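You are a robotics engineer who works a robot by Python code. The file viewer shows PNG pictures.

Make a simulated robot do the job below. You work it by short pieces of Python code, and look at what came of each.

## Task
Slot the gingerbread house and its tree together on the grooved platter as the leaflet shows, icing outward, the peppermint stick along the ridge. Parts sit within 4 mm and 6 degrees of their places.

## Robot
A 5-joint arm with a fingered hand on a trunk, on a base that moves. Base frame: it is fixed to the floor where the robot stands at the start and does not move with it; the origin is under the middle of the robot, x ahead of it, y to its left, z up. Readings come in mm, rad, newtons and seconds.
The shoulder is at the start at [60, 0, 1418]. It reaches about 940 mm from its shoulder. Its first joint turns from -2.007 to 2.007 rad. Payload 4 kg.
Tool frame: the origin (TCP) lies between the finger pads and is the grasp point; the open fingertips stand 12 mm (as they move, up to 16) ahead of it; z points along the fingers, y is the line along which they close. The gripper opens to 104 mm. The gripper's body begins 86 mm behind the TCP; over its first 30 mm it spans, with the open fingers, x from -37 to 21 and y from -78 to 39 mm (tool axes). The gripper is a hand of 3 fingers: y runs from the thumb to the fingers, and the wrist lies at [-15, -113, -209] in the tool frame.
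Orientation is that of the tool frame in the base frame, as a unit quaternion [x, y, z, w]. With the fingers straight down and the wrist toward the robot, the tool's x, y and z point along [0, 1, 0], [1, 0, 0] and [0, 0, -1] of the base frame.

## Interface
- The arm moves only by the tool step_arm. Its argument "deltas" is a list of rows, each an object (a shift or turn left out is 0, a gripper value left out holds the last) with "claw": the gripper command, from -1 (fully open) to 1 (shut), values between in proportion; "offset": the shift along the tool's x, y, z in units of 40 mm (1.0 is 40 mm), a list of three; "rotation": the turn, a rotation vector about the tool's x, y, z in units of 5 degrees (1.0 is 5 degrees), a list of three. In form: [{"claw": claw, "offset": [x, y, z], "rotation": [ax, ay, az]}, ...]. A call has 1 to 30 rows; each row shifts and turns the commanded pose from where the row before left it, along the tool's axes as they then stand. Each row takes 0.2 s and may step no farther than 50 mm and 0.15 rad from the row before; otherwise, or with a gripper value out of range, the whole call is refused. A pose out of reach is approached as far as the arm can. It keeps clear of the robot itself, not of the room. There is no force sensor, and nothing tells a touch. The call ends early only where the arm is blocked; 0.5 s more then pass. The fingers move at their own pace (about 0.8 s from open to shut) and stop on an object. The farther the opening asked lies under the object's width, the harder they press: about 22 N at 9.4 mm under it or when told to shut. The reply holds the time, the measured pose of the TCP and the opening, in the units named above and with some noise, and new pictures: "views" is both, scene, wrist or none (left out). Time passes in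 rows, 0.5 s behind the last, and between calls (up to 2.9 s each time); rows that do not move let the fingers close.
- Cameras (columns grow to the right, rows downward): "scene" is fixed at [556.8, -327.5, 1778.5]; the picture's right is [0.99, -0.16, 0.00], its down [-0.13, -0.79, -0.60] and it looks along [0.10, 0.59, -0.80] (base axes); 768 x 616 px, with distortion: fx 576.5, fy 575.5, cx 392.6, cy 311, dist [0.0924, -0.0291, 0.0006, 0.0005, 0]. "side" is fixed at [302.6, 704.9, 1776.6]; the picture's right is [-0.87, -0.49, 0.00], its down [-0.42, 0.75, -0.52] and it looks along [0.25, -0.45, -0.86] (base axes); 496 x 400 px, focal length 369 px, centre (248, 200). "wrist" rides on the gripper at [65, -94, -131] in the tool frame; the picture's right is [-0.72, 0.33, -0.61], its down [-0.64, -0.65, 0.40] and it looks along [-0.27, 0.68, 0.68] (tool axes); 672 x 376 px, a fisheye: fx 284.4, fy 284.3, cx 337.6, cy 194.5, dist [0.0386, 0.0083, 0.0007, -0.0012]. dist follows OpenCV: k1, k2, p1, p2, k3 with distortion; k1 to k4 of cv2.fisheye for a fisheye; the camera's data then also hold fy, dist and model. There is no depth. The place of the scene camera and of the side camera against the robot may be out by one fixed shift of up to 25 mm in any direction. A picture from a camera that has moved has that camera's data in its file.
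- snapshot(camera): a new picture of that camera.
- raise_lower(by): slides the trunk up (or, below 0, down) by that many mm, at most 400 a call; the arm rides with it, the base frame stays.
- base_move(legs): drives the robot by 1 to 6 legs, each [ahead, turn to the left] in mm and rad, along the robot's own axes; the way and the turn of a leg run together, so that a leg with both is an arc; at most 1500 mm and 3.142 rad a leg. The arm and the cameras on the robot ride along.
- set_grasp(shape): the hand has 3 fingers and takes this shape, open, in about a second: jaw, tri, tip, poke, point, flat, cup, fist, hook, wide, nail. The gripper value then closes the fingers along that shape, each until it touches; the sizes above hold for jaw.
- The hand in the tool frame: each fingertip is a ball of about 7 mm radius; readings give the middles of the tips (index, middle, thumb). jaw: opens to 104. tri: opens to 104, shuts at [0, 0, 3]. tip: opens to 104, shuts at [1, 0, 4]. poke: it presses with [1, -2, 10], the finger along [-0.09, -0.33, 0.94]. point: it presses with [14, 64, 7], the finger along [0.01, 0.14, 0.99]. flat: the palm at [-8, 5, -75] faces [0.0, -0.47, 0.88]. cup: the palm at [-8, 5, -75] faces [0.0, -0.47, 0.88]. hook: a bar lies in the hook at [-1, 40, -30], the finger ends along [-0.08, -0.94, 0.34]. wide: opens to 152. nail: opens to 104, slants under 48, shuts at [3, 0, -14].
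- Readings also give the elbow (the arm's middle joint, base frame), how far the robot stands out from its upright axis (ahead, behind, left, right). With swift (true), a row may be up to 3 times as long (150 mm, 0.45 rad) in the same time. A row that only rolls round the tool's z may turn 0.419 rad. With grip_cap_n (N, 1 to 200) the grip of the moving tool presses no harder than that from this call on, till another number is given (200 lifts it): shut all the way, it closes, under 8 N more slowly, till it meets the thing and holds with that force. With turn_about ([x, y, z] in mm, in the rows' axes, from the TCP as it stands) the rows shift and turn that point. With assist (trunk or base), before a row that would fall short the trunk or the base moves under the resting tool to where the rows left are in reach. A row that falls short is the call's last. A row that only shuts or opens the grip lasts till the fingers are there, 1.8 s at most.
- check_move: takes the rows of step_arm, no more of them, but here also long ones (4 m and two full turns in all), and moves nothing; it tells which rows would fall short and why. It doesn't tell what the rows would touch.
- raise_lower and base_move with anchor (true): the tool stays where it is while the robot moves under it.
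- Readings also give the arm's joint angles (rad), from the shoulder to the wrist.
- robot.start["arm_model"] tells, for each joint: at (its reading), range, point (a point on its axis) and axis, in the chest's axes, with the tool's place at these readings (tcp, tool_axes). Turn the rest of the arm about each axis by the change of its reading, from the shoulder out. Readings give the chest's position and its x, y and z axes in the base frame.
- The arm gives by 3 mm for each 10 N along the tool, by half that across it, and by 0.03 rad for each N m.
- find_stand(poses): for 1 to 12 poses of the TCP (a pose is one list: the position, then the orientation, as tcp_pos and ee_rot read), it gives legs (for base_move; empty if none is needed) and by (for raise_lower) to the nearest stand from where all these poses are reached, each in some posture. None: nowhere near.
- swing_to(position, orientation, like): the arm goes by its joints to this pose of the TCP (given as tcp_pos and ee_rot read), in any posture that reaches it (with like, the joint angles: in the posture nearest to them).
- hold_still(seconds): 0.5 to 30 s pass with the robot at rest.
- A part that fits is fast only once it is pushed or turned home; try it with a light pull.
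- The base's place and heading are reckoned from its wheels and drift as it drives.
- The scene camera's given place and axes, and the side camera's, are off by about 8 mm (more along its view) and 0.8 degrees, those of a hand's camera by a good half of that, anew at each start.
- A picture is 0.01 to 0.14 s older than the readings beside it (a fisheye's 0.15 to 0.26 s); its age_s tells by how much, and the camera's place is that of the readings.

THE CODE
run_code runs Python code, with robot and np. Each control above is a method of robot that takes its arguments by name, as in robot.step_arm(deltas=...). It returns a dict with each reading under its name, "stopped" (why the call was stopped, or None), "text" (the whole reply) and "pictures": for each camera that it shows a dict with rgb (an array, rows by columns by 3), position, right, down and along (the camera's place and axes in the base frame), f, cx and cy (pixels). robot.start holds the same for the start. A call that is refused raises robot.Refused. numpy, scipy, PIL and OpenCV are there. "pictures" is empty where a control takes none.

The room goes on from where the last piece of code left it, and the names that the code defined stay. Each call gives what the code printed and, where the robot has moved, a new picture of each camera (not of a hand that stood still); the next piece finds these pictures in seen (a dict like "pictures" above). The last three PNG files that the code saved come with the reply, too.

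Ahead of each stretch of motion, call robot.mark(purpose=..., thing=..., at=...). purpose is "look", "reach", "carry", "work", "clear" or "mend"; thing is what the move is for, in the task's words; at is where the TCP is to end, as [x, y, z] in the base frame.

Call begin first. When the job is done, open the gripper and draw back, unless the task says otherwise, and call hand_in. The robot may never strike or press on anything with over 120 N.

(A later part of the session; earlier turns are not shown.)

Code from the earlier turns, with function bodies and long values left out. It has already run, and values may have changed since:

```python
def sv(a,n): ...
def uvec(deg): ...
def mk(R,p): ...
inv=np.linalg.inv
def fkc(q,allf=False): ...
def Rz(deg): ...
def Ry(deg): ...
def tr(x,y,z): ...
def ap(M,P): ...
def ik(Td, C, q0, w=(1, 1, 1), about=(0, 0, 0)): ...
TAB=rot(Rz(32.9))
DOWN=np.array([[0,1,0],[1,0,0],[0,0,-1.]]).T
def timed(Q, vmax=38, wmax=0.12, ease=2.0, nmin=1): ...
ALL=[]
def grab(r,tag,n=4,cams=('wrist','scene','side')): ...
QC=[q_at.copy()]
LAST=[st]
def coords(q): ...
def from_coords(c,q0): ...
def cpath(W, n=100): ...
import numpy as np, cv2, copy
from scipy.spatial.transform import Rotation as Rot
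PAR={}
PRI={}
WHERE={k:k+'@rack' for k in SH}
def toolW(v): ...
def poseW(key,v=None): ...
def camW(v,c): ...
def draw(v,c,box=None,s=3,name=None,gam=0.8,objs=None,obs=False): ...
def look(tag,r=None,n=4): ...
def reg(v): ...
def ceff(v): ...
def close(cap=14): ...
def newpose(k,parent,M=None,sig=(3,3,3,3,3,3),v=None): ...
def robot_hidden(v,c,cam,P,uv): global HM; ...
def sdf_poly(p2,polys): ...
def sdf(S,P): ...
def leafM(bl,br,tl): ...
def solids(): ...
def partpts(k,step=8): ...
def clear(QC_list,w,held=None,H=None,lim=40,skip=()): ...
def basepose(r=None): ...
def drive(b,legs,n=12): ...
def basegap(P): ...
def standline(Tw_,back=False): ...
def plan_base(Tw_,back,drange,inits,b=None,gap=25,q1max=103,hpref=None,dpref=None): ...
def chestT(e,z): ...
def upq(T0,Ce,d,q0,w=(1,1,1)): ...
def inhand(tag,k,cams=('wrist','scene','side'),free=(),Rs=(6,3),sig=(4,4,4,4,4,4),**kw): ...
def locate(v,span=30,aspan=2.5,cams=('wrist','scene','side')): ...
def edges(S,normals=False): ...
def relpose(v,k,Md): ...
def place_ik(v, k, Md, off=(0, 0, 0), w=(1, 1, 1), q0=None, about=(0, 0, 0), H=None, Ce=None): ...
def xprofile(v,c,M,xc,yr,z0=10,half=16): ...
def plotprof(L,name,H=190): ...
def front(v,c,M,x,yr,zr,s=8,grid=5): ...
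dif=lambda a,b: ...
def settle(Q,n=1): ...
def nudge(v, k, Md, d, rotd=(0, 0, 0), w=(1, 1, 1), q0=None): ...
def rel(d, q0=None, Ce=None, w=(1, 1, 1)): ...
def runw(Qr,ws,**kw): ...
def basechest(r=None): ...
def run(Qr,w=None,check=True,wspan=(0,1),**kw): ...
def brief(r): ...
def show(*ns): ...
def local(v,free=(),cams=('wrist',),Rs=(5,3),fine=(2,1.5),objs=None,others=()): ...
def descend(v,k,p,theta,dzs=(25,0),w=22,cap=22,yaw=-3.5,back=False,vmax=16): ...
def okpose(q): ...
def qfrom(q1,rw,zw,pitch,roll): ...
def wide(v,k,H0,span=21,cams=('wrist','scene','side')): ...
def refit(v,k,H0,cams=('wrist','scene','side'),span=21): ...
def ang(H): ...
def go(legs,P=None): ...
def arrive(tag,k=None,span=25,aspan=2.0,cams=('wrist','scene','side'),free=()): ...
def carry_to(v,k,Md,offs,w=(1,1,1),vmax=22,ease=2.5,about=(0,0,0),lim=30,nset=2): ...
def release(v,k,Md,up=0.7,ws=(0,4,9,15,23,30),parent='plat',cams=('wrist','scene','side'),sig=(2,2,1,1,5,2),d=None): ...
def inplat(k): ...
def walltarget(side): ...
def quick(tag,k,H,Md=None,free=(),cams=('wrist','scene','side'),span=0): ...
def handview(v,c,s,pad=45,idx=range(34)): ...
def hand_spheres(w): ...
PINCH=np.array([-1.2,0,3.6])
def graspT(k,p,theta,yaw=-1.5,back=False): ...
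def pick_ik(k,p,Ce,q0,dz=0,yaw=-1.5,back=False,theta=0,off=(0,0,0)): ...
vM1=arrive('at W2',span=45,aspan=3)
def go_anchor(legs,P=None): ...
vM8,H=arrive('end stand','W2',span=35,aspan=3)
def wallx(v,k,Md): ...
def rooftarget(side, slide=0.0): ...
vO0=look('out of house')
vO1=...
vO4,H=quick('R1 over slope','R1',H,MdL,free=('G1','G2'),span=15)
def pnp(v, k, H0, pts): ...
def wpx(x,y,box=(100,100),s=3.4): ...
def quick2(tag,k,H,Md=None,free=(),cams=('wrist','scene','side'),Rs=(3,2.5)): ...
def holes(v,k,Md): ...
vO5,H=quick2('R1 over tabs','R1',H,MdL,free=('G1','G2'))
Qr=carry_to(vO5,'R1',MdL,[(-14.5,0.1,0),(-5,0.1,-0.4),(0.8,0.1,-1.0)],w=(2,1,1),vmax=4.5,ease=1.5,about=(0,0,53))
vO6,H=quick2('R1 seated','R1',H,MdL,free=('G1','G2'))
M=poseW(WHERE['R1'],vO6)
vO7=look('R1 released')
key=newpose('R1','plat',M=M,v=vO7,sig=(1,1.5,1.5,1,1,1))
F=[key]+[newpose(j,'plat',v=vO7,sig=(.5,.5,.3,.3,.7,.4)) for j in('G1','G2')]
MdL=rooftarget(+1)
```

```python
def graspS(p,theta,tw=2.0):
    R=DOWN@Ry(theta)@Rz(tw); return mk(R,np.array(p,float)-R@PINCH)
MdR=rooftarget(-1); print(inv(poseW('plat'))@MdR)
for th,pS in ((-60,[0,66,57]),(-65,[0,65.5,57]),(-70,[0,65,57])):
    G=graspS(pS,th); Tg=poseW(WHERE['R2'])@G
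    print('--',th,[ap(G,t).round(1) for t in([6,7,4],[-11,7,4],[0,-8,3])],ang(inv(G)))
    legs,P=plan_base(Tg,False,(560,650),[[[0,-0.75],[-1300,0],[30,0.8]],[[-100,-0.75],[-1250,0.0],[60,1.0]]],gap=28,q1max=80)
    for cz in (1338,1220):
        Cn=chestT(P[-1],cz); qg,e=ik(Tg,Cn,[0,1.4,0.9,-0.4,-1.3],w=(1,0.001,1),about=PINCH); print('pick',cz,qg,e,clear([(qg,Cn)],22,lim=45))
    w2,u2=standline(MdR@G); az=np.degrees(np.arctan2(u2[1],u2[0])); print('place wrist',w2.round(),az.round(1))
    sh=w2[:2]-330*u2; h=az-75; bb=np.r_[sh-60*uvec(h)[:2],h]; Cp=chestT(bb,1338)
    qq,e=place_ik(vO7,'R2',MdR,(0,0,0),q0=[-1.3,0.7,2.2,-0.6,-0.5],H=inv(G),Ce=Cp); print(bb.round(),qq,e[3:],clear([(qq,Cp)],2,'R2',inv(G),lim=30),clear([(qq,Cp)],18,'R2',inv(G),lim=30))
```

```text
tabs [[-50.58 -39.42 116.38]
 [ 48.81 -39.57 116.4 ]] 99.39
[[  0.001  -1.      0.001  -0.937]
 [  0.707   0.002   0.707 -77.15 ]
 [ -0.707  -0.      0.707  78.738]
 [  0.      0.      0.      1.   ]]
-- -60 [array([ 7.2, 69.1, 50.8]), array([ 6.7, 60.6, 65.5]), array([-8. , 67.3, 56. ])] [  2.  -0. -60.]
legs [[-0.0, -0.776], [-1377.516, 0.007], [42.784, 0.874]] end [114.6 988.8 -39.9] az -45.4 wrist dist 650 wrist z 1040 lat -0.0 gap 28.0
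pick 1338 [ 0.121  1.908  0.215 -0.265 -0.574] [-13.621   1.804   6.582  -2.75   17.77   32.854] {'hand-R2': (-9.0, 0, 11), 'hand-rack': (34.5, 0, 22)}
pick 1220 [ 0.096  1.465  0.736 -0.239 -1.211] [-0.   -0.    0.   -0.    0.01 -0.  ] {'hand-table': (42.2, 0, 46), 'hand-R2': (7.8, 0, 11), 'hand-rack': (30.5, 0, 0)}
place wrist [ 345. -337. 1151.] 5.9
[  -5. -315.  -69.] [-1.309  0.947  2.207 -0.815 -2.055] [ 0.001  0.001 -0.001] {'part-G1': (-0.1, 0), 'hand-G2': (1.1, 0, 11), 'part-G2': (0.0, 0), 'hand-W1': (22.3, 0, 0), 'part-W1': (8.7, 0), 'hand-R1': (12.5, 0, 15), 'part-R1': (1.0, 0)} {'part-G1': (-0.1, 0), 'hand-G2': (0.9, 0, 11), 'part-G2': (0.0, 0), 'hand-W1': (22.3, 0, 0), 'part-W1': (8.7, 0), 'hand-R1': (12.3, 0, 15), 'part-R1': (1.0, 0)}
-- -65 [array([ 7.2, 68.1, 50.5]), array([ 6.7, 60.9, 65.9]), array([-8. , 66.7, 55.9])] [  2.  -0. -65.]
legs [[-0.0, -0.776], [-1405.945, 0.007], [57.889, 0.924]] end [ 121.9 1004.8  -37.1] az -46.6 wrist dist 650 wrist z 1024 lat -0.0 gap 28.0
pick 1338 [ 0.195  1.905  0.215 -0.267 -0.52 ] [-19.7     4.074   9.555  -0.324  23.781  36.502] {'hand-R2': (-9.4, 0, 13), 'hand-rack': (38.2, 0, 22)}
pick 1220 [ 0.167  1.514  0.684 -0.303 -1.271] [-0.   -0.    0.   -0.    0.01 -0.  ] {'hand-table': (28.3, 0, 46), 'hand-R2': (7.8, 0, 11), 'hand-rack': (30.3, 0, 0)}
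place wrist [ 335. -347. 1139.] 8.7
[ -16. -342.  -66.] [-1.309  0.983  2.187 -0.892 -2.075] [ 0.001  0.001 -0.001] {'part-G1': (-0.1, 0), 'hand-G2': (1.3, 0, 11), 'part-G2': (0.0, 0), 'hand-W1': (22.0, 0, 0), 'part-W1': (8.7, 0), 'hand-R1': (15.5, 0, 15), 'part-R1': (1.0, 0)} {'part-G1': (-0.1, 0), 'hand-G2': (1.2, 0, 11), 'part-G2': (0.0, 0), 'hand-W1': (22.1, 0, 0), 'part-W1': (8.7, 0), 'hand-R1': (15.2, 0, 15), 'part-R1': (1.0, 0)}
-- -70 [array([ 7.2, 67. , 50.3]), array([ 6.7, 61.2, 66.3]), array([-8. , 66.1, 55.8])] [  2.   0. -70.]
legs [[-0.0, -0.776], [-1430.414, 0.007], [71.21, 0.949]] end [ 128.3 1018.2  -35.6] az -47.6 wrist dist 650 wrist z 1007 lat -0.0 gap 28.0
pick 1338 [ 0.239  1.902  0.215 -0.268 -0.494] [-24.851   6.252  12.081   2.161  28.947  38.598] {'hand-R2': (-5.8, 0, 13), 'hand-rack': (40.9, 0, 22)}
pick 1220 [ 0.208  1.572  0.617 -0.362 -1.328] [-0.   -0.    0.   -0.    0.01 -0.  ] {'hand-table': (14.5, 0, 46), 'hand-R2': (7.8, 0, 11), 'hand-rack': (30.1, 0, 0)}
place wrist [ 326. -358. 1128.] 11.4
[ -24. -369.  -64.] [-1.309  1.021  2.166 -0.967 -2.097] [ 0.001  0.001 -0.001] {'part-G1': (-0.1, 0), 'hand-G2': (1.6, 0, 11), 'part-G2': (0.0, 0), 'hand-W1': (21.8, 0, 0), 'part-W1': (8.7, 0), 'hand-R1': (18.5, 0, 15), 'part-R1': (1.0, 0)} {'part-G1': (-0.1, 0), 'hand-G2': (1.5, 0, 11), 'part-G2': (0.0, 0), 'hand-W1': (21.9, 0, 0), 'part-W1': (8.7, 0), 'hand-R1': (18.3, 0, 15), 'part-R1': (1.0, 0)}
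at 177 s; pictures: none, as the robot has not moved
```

```python
thS=-63; pS=[0,66.5,57]; G=graspS(pS,thS); Tg=poseW(WHERE['R2'])@G
legs,P=plan_base(Tg,False,(560,652),[[[0,-0.776],[-1380,0],[40,0.8]]],gap=28,q1max=80,hpref=-50)
Cn=chestT(P[-1],1200); qg,e=ik(Tg,Cn,[0,1.4,0.9,-0.4,-1.3],w=(1,0.001,1),about=PINCH); print(qg,e)
cg=coords(qg); ct=cg.copy(); u=cg[:2]-[60,0]; print(np.linalg.norm(u),cg); ct[:2]=np.array([60,0])+u/np.linalg.norm(u)*600; ct[2]=1150-1338
qt=from_coords(ct,qg); print(qt)
Ce=ceff(vO7); up=MdL[:3,2]
qa=rel(up*20,Ce=Ce); qb=rel(up*42+[0,0,4],Ce=Ce); qc=rel(up*62+[0,0,45],Ce=Ce)
Q=cpath([QC[0],qa,qb,qc,qt]); 
def timed2(Q,vmax,wmax,jmax,ease=2):
    Q=np.array(Q); Ts=[fkc(q) for q in Q]
    c=[max(np.linalg.norm(Ts[i+1][:3,3]-Ts[i][:3,3])/vmax,Rot.from_matrix(Ts[i][:3,:3].T@Ts[i+1][:3,:3]).magnitude()/wmax,np.abs(Q[i+1]-Q[i]).max()/jmax,1e-9) for i in range(len(Q)-1)]
    S=np.r_[0,np.cumsum(c)]; n=int(np.ceil(S[-1]+ease)); k=np.arange(n)+0.5; v=np.minimum(1,np.minimum(k,n-k)/ease); s_=np.r_[0,np.cumsum(v)]; s_*=S[-1]/s_[-1]
    return np.stack([np.interp(s_,S,Q[:,j]) for j in range(5)],1)
Qr=timed2(Q,28,0.19,0.17,ease=3); print(len(Qr)); print(Qr)
print(clear([(q,Ce) for q in Q],22,lim=40)); print(clear([(q,Ce) for q in Q[30:]],22,lim=60))
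print(clear([(qt,chestT(p,1338)) for p in P],22,lim=100))
print(np.round([(inv(TAB)@chestT(p,1338)@fkc(qt))[:3,3] for p in P[::4]]))
```

```text
legs [[-0.0, -0.776], [-1431.825, 0.006], [78.999, 0.733]] end [ 124.7 1008.5  -48. ] az -46.2 wrist dist 652 wrist z 1031 lat -0.0 gap 28.0
[-0.032  1.445  0.745 -0.267 -1.247] [ 0.    -0.     0.    -0.     0.011 -0.   ]
864.7494122629653 [ 924.748   -1.499 -274.404    1.922   -1.247]
[-0.046  0.673  2.151 -0.902 -1.247]
28
[[-0.914  0.748  2.178 -0.125  2.142]
 [-0.906  0.738  2.184 -0.12   2.135]
 [-0.885  0.706  2.2   -0.104  2.115]
 [-0.852  0.649  2.224 -0.071  2.085]
 [-0.836  0.568  2.245 -0.011  2.069]
 [-0.823  0.488  2.259  0.056  2.058]
 [-0.772  0.437  2.277  0.079  1.982]
 [-0.709  0.405  2.298  0.059  1.844]
 [-0.644  0.384  2.316  0.021  1.681]
 [-0.583  0.37   2.329 -0.022  1.514]
 [-0.527  0.363  2.337 -0.066  1.346]
 [-0.476  0.359  2.34  -0.11   1.179]
 [-0.429  0.359  2.34  -0.155  1.012]
 [-0.385  0.362  2.337 -0.2    0.844]
 [-0.345  0.367  2.332 -0.246  0.677]
 [-0.309  0.375  2.325 -0.293  0.51 ]
 [-0.276  0.386  2.316 -0.342  0.342]
 [-0.246  0.4    2.307 -0.392  0.175]
 [-0.218  0.417  2.296 -0.445  0.008]
 [-0.192  0.438  2.285 -0.5   -0.16 ]
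 [-0.167  0.462  2.272 -0.558 -0.327]
 [-0.144  0.49   2.258 -0.618 -0.494]
 [-0.122  0.523  2.241 -0.68  -0.661]
 [-0.1    0.56   2.221 -0.743 -0.829]
 [-0.079  0.602  2.197 -0.807 -0.996]
 [-0.061  0.64   2.173 -0.86  -1.135]
 [-0.05   0.664  2.156 -0.891 -1.219]
 [-0.046  0.673  2.151 -0.902 -1.247]]
{'hand-G1': (19.9, 0, 0), 'hand-G2': (13.4, 0, 17), 'hand-W1': (38.3, 0, 16), 'hand-R1': (5.4, 2, 22)}
{}
{}
[[  551.  -826.  1150.]
 [  415.  -927.  1150.]
 [  257.  -991.  1150.]
 [   88. -1011.  1150.]
 [   91.  -534.  1150.]
 [   94.   -57.  1150.]
 [   96.   421.  1150.]
 [  259.   414.  1150.]
 [  419.   447.  1150.]
 [  566.   518.  1150.]]
at 177 s; pictures: none, as the robot has not moved
```

```python
ims=[]
for v,c,s in ((vO0,'scene',1.0),(vM8,'wrist',1.143),(vO1,'wrist',1.143),(vM1,'wrist',1.143)):
    a=cv2.resize(np.asarray(v[c]['rgb'],np.float32),None,fx=s,fy=s,interpolation=cv2.INTER_CUBIC); a=np.clip(a,0,255).astype(np.uint8).copy(); cam=camW(v,c)
    for cx_,cy_,col in ((90,700,(255,255,0)),(90,1070,(255,0,0))):
        t=np.radians(np.arange(0,360,6)); pts=np.c_[cx_+330*np.cos(t),cy_+330*np.sin(t),0*t]; uv=cam.proj(ap(TAB,pts))
        for p in uv:
            if np.all(np.abs(p)<3000): cv2.circle(a,(int(p[0]*s),int(p[1]*s)),1,col,-1)
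    ims.append(a[:,:768])
L=np.vstack([ims[0],ims[3]]); R_=np.vstack([ims[1],ims[2]]); R_=np.vstack([R_,np.zeros((L.shape[0]-R_.shape[0],768,3),np.uint8)]); sv(np.hstack([L,R_]),'room.png')
print([ (v['id'],v['tag']) for v in ALL[:14]])
```

```text
[(0, 'start'), (1, 'B'), (2, 'C'), (3, 'D'), (4, 'G1 open'), (5, 'G1 shut'), (6, 'G1 lifted'), (7, 'G1 turned'), (8, 'G1 over platter'), (9, 'G1 above groove'), (10, 'G1 in rails'), (11, 'again'), (12, 'settled'), (13, 'G1 in groove')]
at 177 s; pictures: room.png
```

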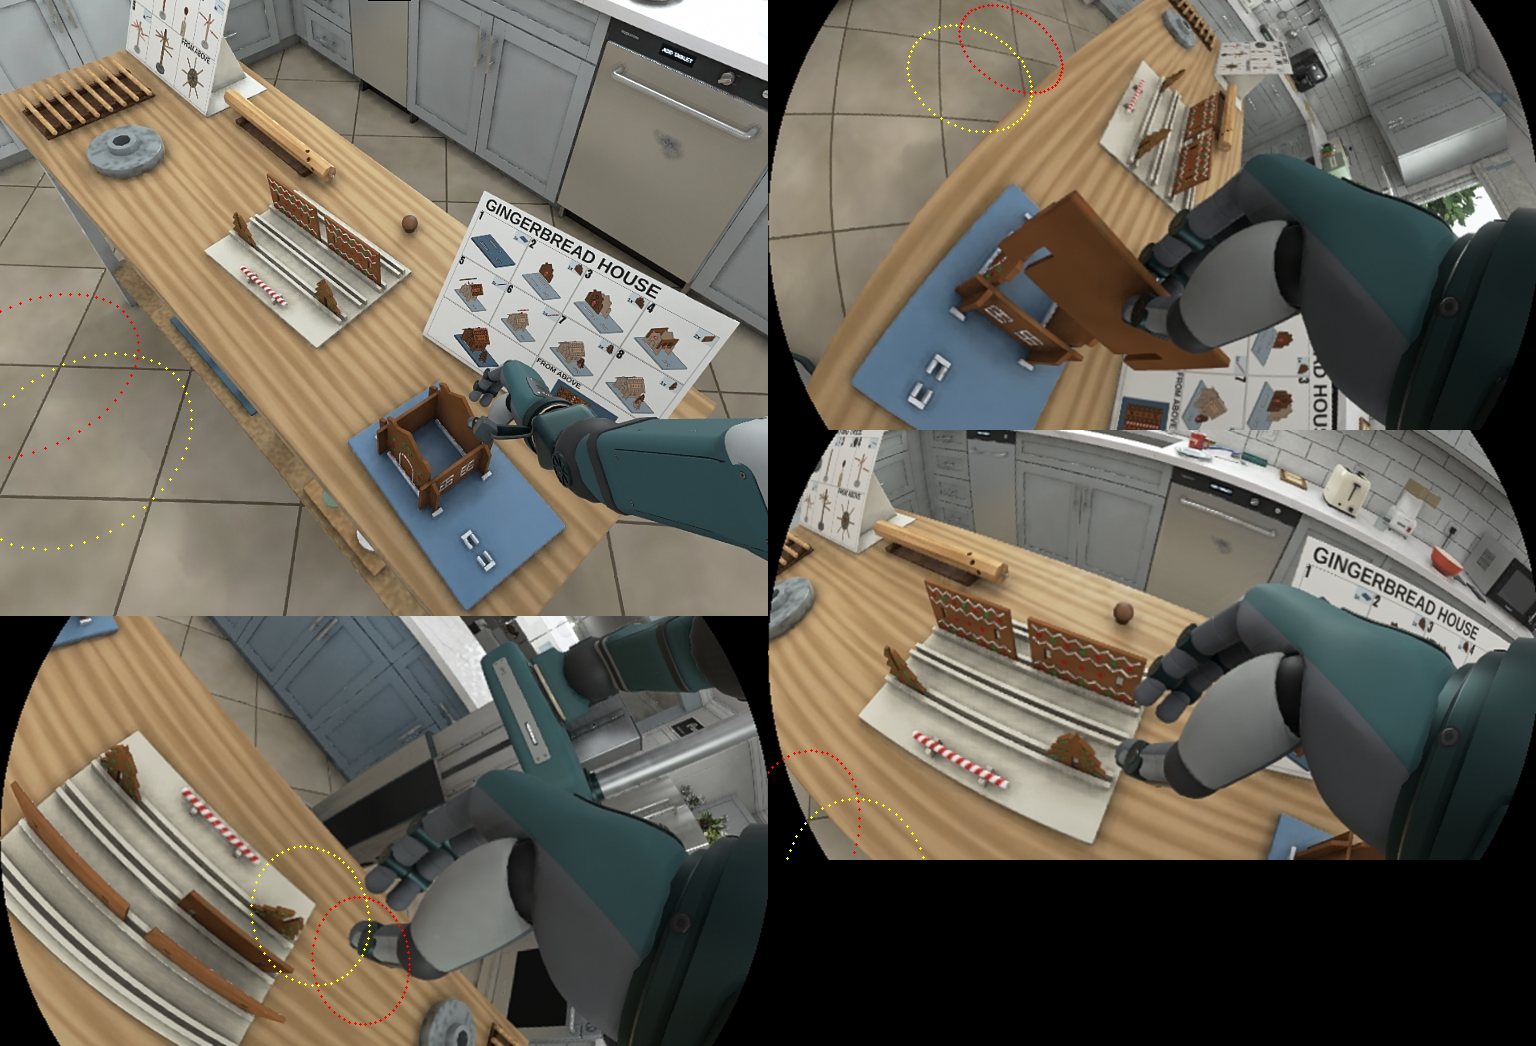

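```python
legs,P=plan_base(Tg,False,(560,664),[[[0,-0.776],[-1400,0.01],[80,0.75]]],gap=36,q1max=80,hpref=-48)
print(P[::6].round())
r=run(Qr,swift=True)
if not r['stopped']:
    vP0=look('left roof free')
    F=[newpose(j,'plat',v=vP0,sig=(.7,.7,.7,.5,.7,.5)) for j in('R1',)]; local(vP0,free=F,cams=('scene','side'),Rs=(3,2.5)); print(relpose(vP0,'R1',MdL))
    draw(vP0,'side',(205,80,295,175),9,'s.png')
    robot.mark(purpose='reach',thing='second roof panel',at=Tg[:3,3].tolist())
    r=go(legs,P)
    vP1=arrive('left end',span=50,aspan=3)
    draw(vP1,'wrist',(0,0,672,376),2.2,'w.png')
```

```text
legs [[-10.185, -0.77], [-1423.656, -0.0], [72.365, 0.761]] end [ 115.2 1016.1  -46.4] az -46.2 wrist dist 664 wrist z 1031 lat -0.0 gap 36.0
[[  93. -351.  -46.]
 [  90. -347.  -68.]
 [  89. -342.  -90.]
 [  89.  370.  -90.]
 [  89. 1082.  -90.]
 [  96. 1046.  -68.]
 [ 115. 1016.  -46.]]
t 182.9 stopped None tcp [926.4, -364.9, 1146.8] w 23.2 tips [[5.5, 17.9, 3.4], [-10.6, 17.7, 4.1], [0.0, -19.3, 3.1]] q [-0.045  0.677  2.155 -0.908 -1.246] chest z 1337.8
 q err (deg) [ 0.07   0.247  0.241 -0.372  0.055]
left roof free scene 974 med|r| 0.10; left roof free side 931 med|r| 0.17; 
R1@plat92 [ 0.81  0.4   0.21  0.21 -0.6  -0.07]; v65 [0. 0. 0. 0. 0. 0.]
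[ 1.231  0.464 -0.672 -0.044 -1.031  0.011]
t 194.3 stopped None tcp [145.6, 754.8, 1147.3] w 23.2 tips [[5.5, 17.9, 3.4], [-10.6, 17.7, 4.1], [0.0, -19.3, 3.1]] q [-0.045  0.679  2.154 -0.908 -1.244] chest z 1339.3
reckoned [ 107.673 1026.889  -48.083] planned [ 115.231 1016.104  -46.423]
located [ 29. -10.] -0.8
left end wrist 730 med|r| 0.13; left end scene 1378 med|r| 0.11; left end side 934 med|r| 0.16; 
stand9 [54.23 23.4  -2.07]; v66 [-0.61  0.04 -0.31 -0.02 -0.11  0.05]
base [ 130.304 1016.195  -48.15 ]
at 194 s; pictures: scene, wrist, side, s.png, w.png
```

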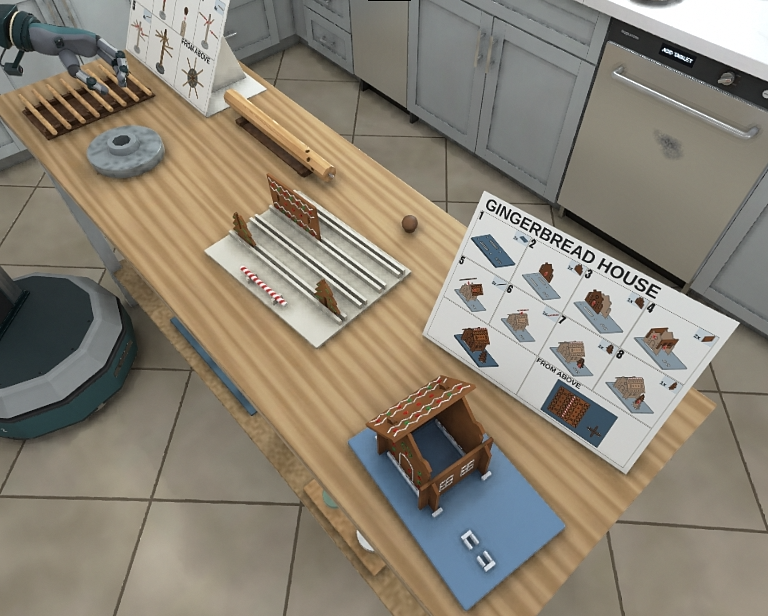

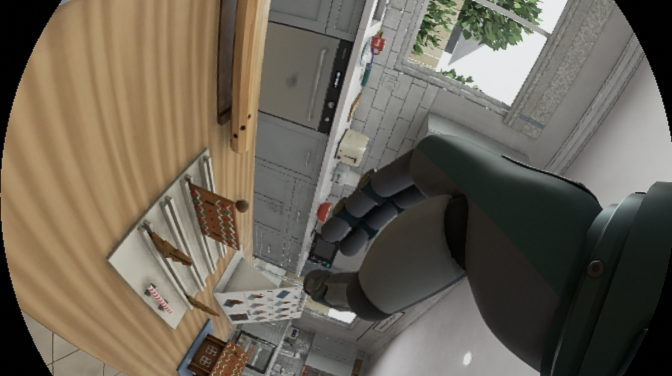

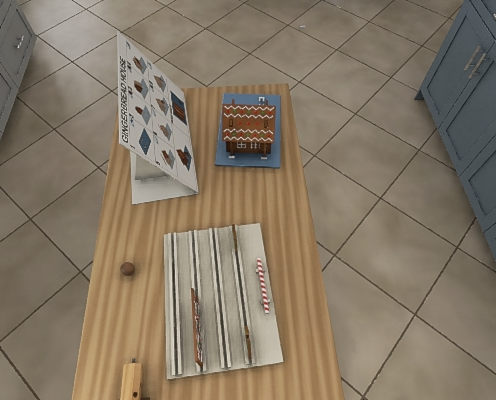

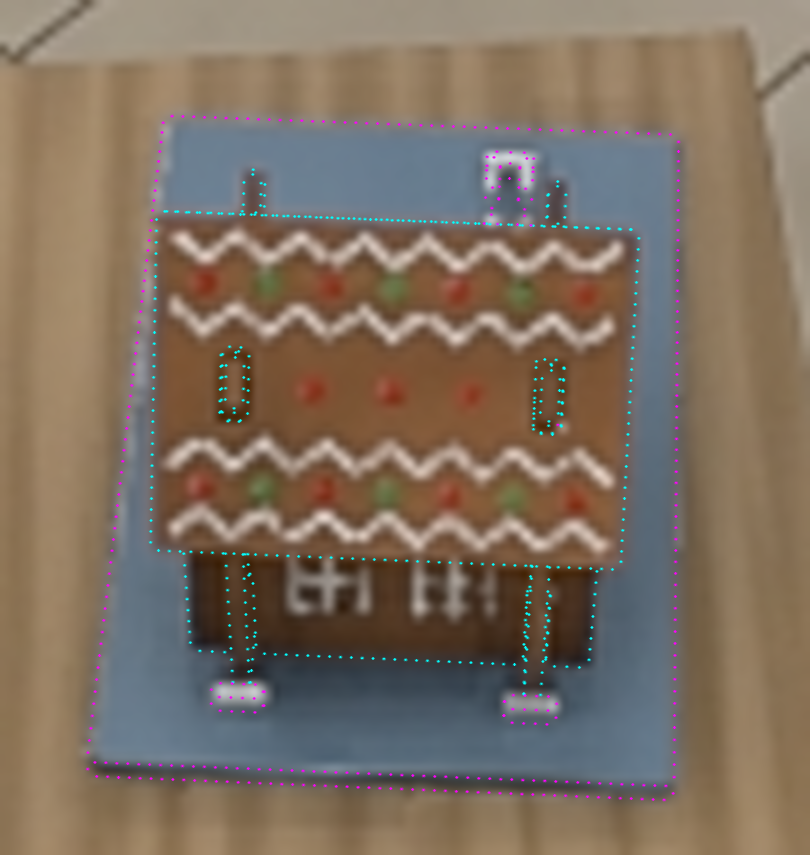

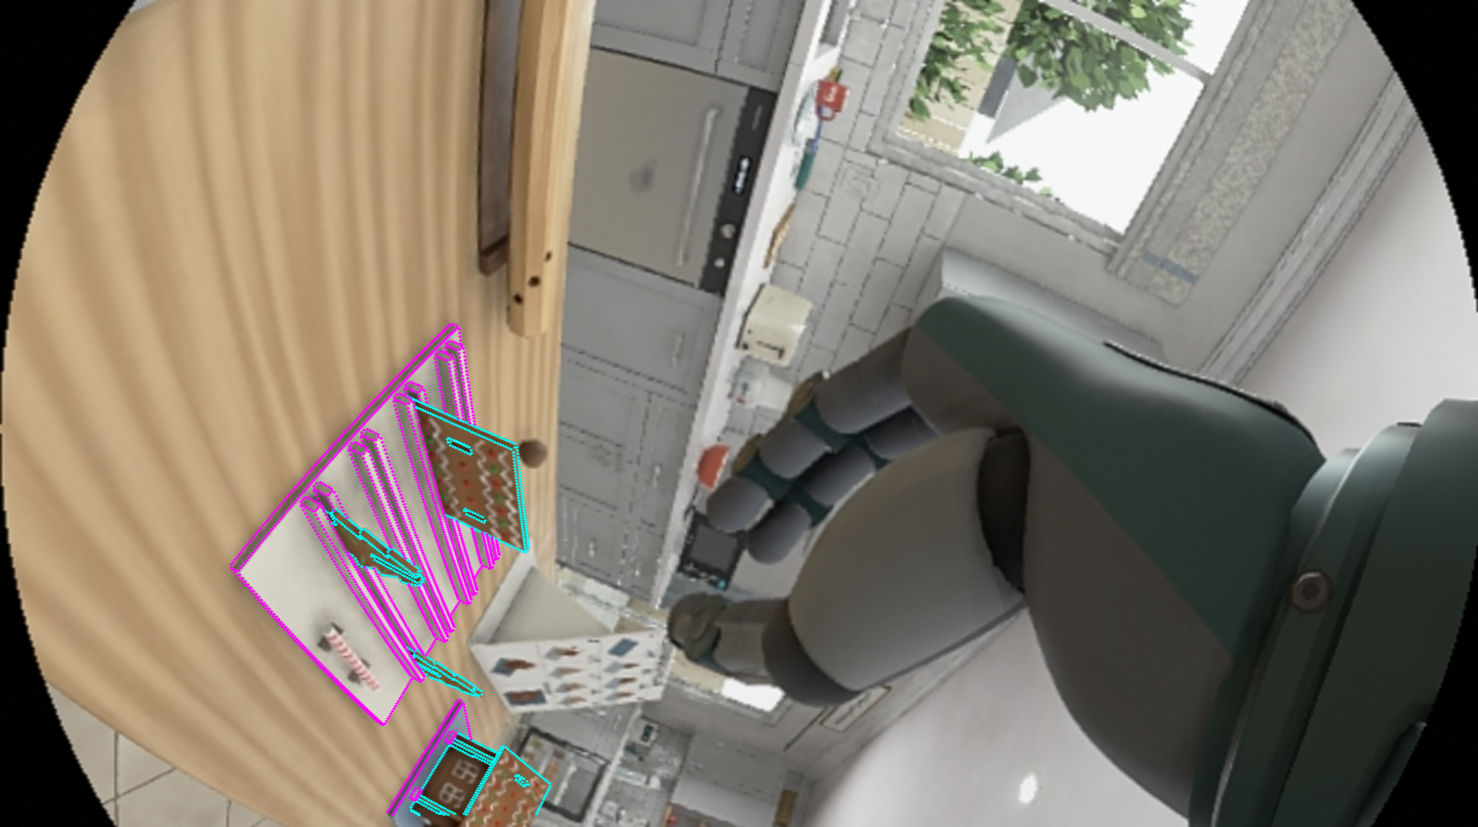

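```python
WHERE['R1']='R1@plat89'
Ce=ceff(vP1); dzt=-120; Cn=tr(0,0,dzt)@Ce
print(clear([(QC[0],tr(0,0,z)@Ce) for z in np.linspace(0,dzt,6)],22,lim=90))
def sideik(C,back,q0,up=0):
    return ik(tr(0,0,up)@poseW(WHERE['R2'])@graspS(pS,thS)@tr(0,0,-back),C,q0,w=(1,0.001,1),about=PINCH)
qg,e=sideik(Cn,0,qg); print(qg,e); qa,e=sideik(Cn,32,qg); qb,_=sideik(Cn,75,qa,up=5)
Q=cpath([QC[0],qb,qa]); cl=clear([(q,Cn) for q in Q],22,lim=60); print(cl)
assert min(x[0] for x in cl.values())>12
r=robot.raise_lower(by=dzt); LAST[0]=r; brief(r)
vP2=look('lowered'); local(vP2,free=[],cams=('wrist','scene','side'),Rs=(4,3)); Cn=ceff(vP2)
qa,e=sideik(Cn,32,qg); qb,_=sideik(Cn,75,qa,up=5)
Qr=timed(cpath([QC[0],qb,qa]),vmax=32,ease=2.5); print(len(Qr),e)
r=run(settle(Qr,1))
vP3=look('before R2'); PAR['v%d'%vP3['id']][:]=PAR['v%d'%vP2['id']]; local(vP3,free=[],cams=('wrist','scene','side'),Rs=(5,3))
Mx=inv(poseW(WHERE['R2']))@toolW(vP3); print('tool in R2', ap(Mx,PINCH),ap(Mx,np.array(PINCH)+[0,0,32]),ang(inv(Mx)))
draw(vP3,'wrist',(0,40,460,376),3.2,'w.png')
```

```text
{'hand-disc': (70.5, 5, 46)}
[-0.014  1.518  0.675 -0.317 -1.286] [-0.     0.     0.     0.    -3.211  0.   ]
{'hand-disc': (56.0, 40, 46), 'hand-R2': (13.6, 99, 11), 'hand-rack': (46.4, 99, 0), 'hand-table': (51.5, 99, 46)}
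t 196.3 stopped None tcp [145.7, 756.2, 1027.0] w 23.2 tips [[5.5, 17.9, 3.4], [-10.6, 17.7, 4.1], [0.0, -19.3, 3.1]] q [-0.047  0.684  2.154 -0.911 -1.244] chest z 1221.6
lowered wrist 533 med|r| 0.16; lowered scene 1376 med|r| 0.11; lowered side 932 med|r| 0.17; 
v67 [-0.53  0.47 -1.11 -0.1  -0.06  0.01]
13 [ 0.    -0.    -0.    -0.     1.234 -0.   ]
t 199.3 stopped None tcp [385.6, 700.9, 939.6] w 23.2 tips [[5.5, 17.9, 3.4], [-10.6, 17.7, 4.1], [0.0, -19.3, 3.1]] q [-0.033  1.374  0.908 -0.339 -1.229] chest z 1221.6
 q err (deg) [ 0.039  0.532  0.021 -0.218  0.272]
before R2 wrist 631 med|r| 0.19; before R2 scene 1372 med|r| 0.11; before R2 side 934 med|r| 0.16; 
v68 [-0.34 -0.53 -0.74  0.   -0.03 -0.15]
tool in R2 [-0.794 94.788 69.96 ] [-0.876 66.642 54.734] [  1.92  -0.15 -61.59]
at 199 s; pictures: scene, wrist, side, w.png
```

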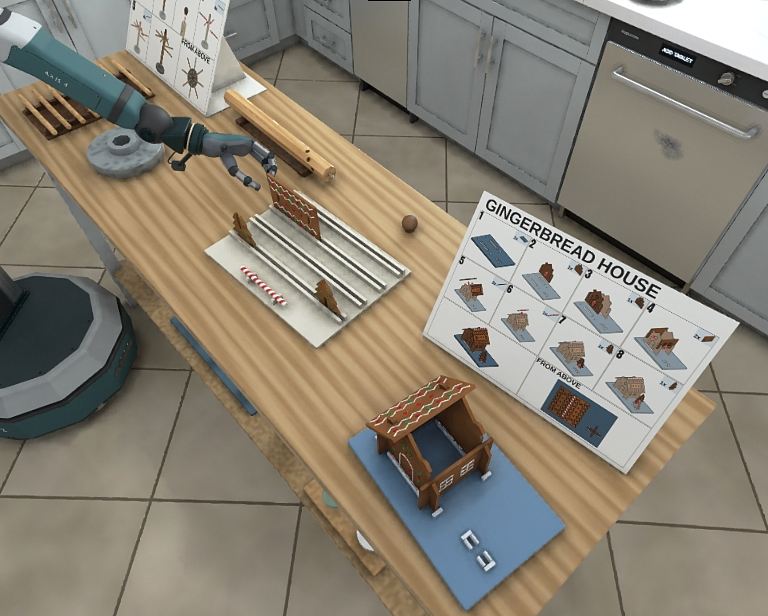

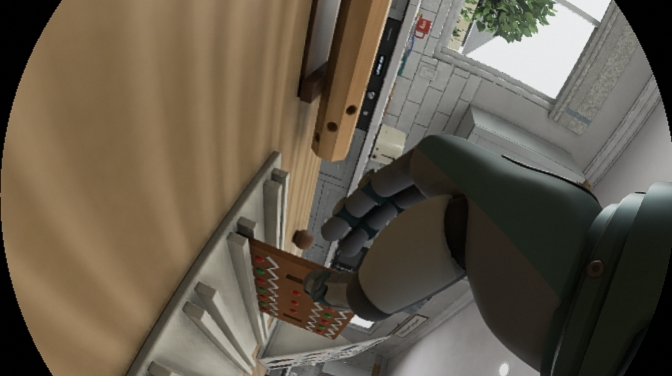

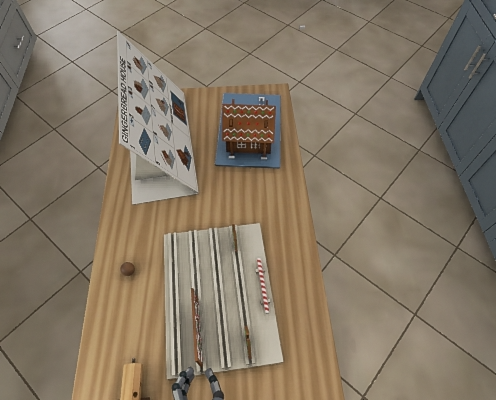

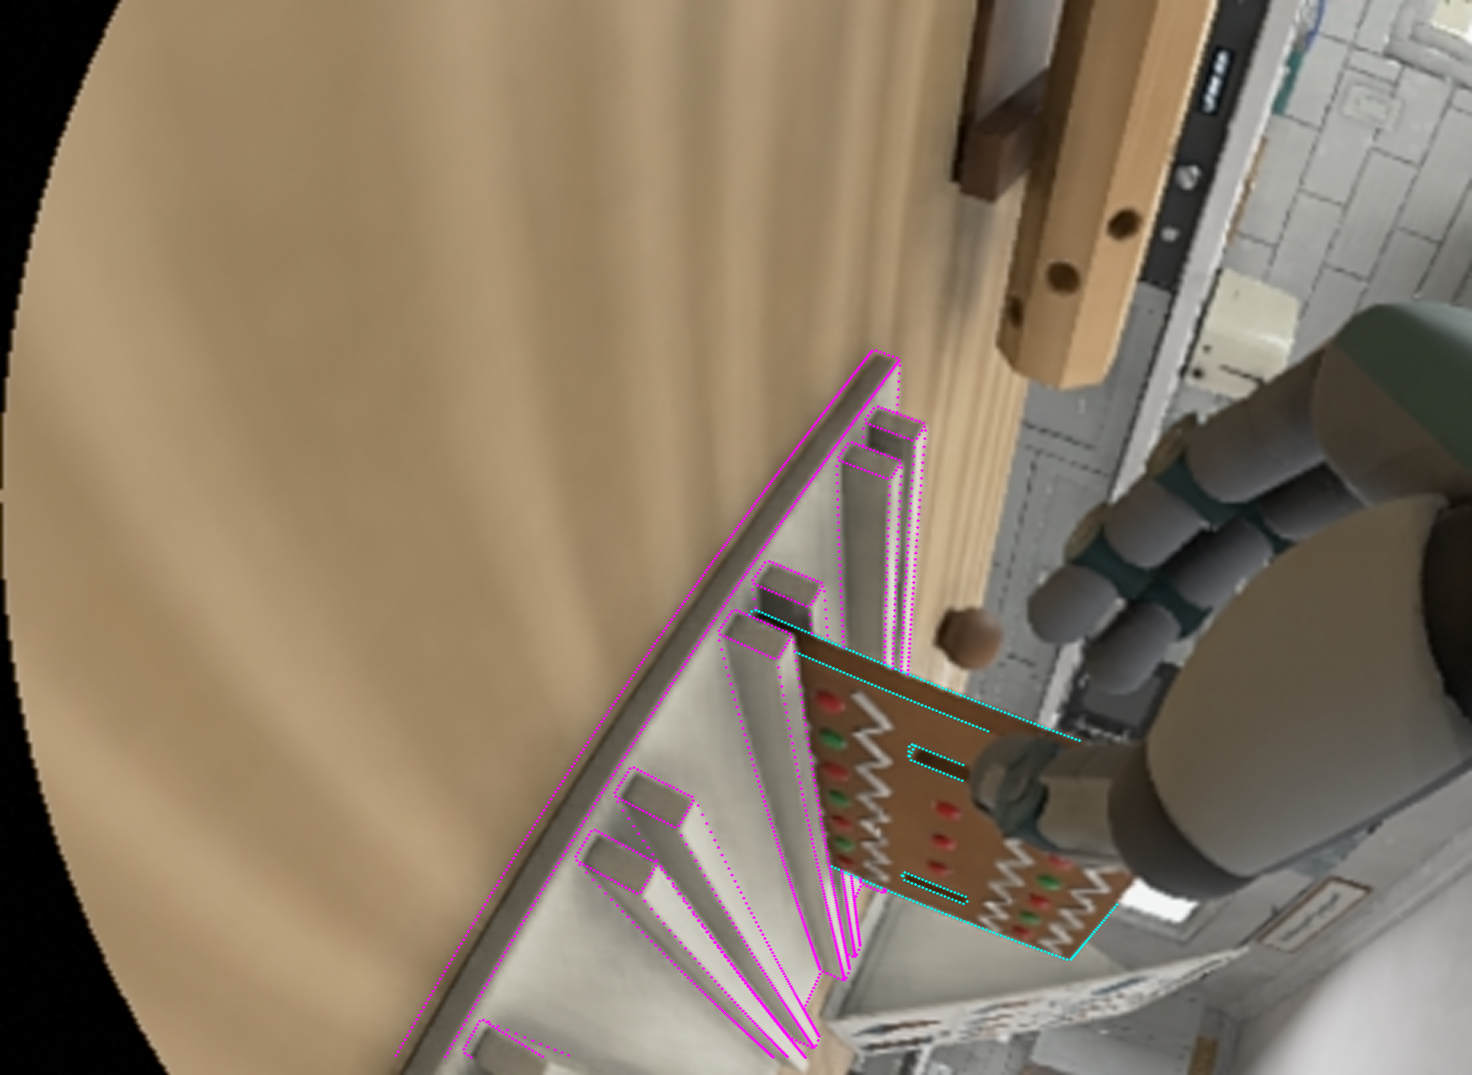

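```python
Cn=ceff(vP3); qg,e=sideik(Cn,0,QC[0]); qm,_=sideik(Cn,14,QC[0]); print(qg,e)
Qr=timed(cpath([QC[0],qm,qg]),vmax=10,ease=1.5); print(len(Qr),clear([(q,Cn) for q in Qr],22,lim=40))
r=run(settle(Qr,2))
vP4=look('astride R2'); PAR['v%d'%vP4['id']][:]=PAR['v%d'%vP3['id']]; local(vP4,free=[],cams=('wrist','scene','side'),Rs=(4,3))
Mx=inv(poseW(WHERE['R2']))@toolW(vP4); print('tool in R2', ap(Mx,PINCH),ang(inv(Mx)),ap(Mx,np.array(r['fingertips'])))
draw(vP4,'wrist',(100,140,420,376),4.5,'w.png')
```

```text
[-0.015  1.518  0.676 -0.324 -1.29 ] [-0.     0.     0.     0.    -3.438  0.   ]
6 {'hand-R2': (7.8, 5, 11), 'hand-rack': (30.2, 5, 0), 'hand-table': (24.4, 5, 46)}
t 201.0 stopped None tcp [404.5, 679.6, 923.8] w 23.2 tips [[5.5, 17.9, 3.4], [-10.6, 17.7, 4.1], [0.0, -19.3, 3.1]] q [-0.014  1.525  0.677 -0.323 -1.286] chest z 1221.6
 q err (deg) [0.061 0.382 0.045 0.033 0.206]
astride R2 wrist 585 med|r| 0.35; astride R2 scene 1369 med|r| 0.11; astride R2 side 929 med|r| 0.17; 
v69 [-0.66  0.17 -0.29  0.02  0.02 -0.04]
tool in R2 [-0.981 65.741 57.105] [  1.88  -0.18 -66.32] [[ 17.129  68.324  51.566]
 [ 16.4    61.226  66.017]
 [-20.23   66.991  55.654]]
at 201 s; pictures: scene, wrist, side, w.png
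```

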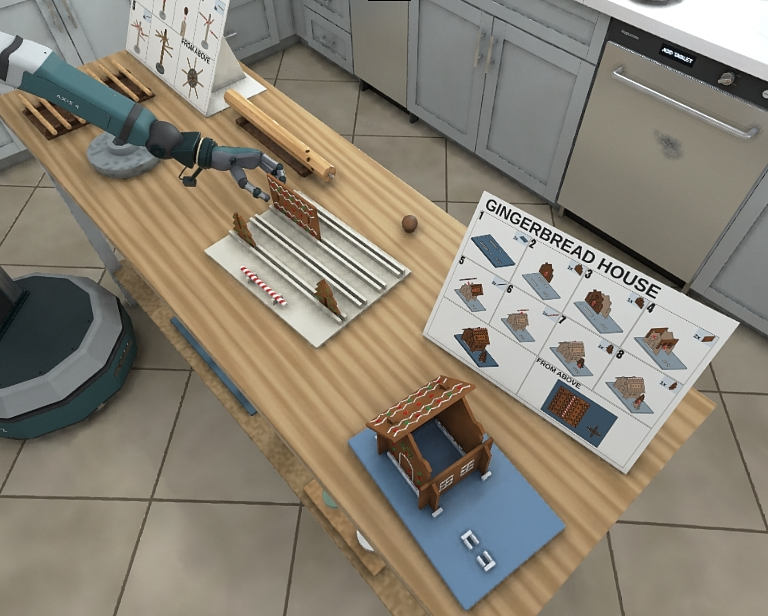

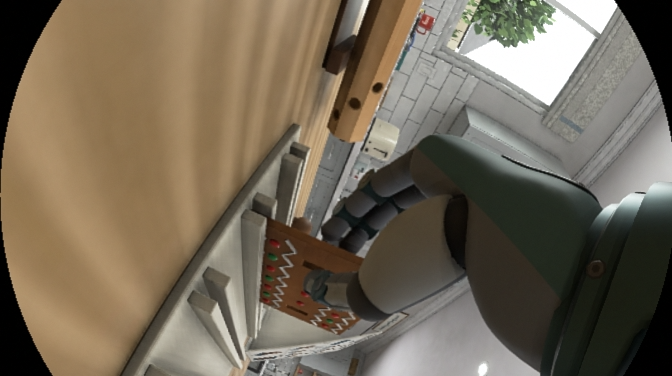

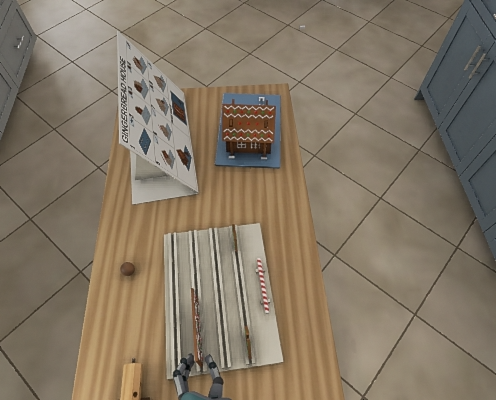

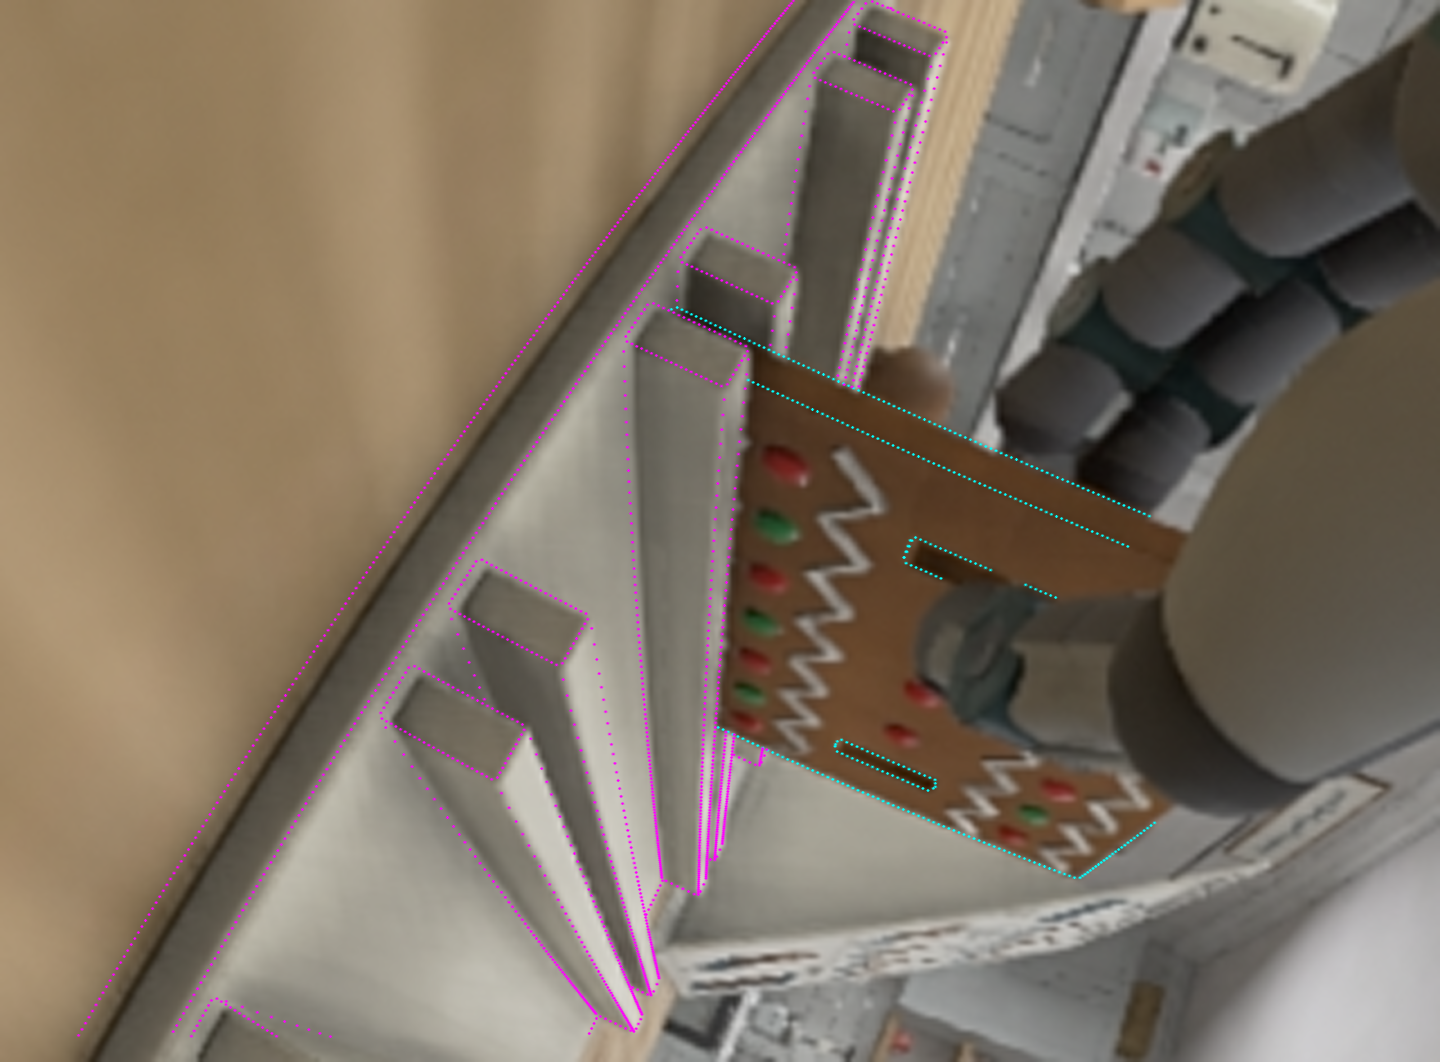

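```python
r=close(13)
vP5=look('R2 gripped'); PAR['v%d'%vP5['id']][:]=PAR['v%d'%vP4['id']]; PRI['v%d'%vP5['id']][1][:]=[4,4,4,.6,.6,.6]
key=newpose('R2','tool',v=vP5,sig=(2,1.5,1.5,1,3,3)); local(vP5,free=[key],cams=('wrist','scene','side'),Rs=(3,2.5))
H=inv(toolW(vP5))@poseW(key,vP5); print('in hand',ang(H),inv(H)[:3,3],'vs rack',relpose(vP5,'R2',poseW('R2@rack')),ap(inv(H),np.array(r['fingertips'])))
a1=draw(vP5,'wrist',(180,180,420,376),4)
MdR=rooftarget(-1)
robot.mark(purpose='carry',thing='second roof panel',at=(MdR@inv(H))[:3,3].tolist())
if r['grip_width']>1:
    Ce=ceff(vP5); Qr=timed(cpath([QC[0],rel([0,0,30],Ce=Ce)]),vmax=8,ease=1.5)
    r=run(settle(Qr,2))
    vP6,H6=quick2('R2 test lift','R2',H,poseW('R2@rack'))
    a2=draw(vP6,'wrist',(180,180,420,376),4); sv(np.hstack([a1,a2]),'w.png'); draw(vP6,'scene',(230,130,350,260),8,'s.png')
```

```text
t 202.5 stopped None tcp [404.6, 679.6, 923.6] w 3.0 tips [[6.4, 6.7, 4.3], [-10.7, 6.0, 4.0], [-0.4, -11.3, 3.0]] q [-0.014  1.527  0.675 -0.323 -1.286] chest z 1221.6
R2 gripped wrist 576 med|r| 0.31; R2 gripped scene 1364 med|r| 0.11; R2 gripped side 926 med|r| 0.17; 
R2@tool93 [-0.86 -0.23  0.33  0.05 -3.51  0.21]; v70 [-0.74  0.41  0.09 -0.16 -0.07  0.35]
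in hand [ -1.26  -1.78 -66.42] [ 3.827 69.812 56.813] vs rack [-0.193 -0.704  0.369 -0.04  -3.939  0.215] [[10.248 68.305 49.014]
 [ 9.933 61.744 64.82 ]
 [-7.549 67.126 56.348]]
tabs [[-50.58 -39.42 116.38]
 [ 48.81 -39.57 116.4 ]] 99.39
t 204.3 stopped None tcp [403.2, 680.2, 954.1] w 2.9 tips [[6.7, 6.0, 3.2], [-10.7, 6.0, 4.0], [-0.2, -10.0, 3.1]] q [-0.014  1.433  0.777 -0.328 -1.285] chest z 1221.6
 q err (deg) [ 0.073  0.278  0.463 -0.109  0.26 ]
R2 test lift wrist 830 med|r| 0.23; R2 test lift scene 1420 med|r| 0.11; R2 test lift side 937 med|r| 0.17; 
R2@tool94 [ 0.55  0.94  0.11  0.08 -1.91 -2.37]; v71 [ 0.1   0.4   0.16 -0.18  0.01  0.02]
w 2.9 in hand [ -3.96  -0.36 -66.55] [ 2.311 69.071 56.516] [ 0.103  1.114 30.072  0.308 -5.519 -2.048]
at 204 s; pictures: scene, wrist, side, w.png, s.png
```

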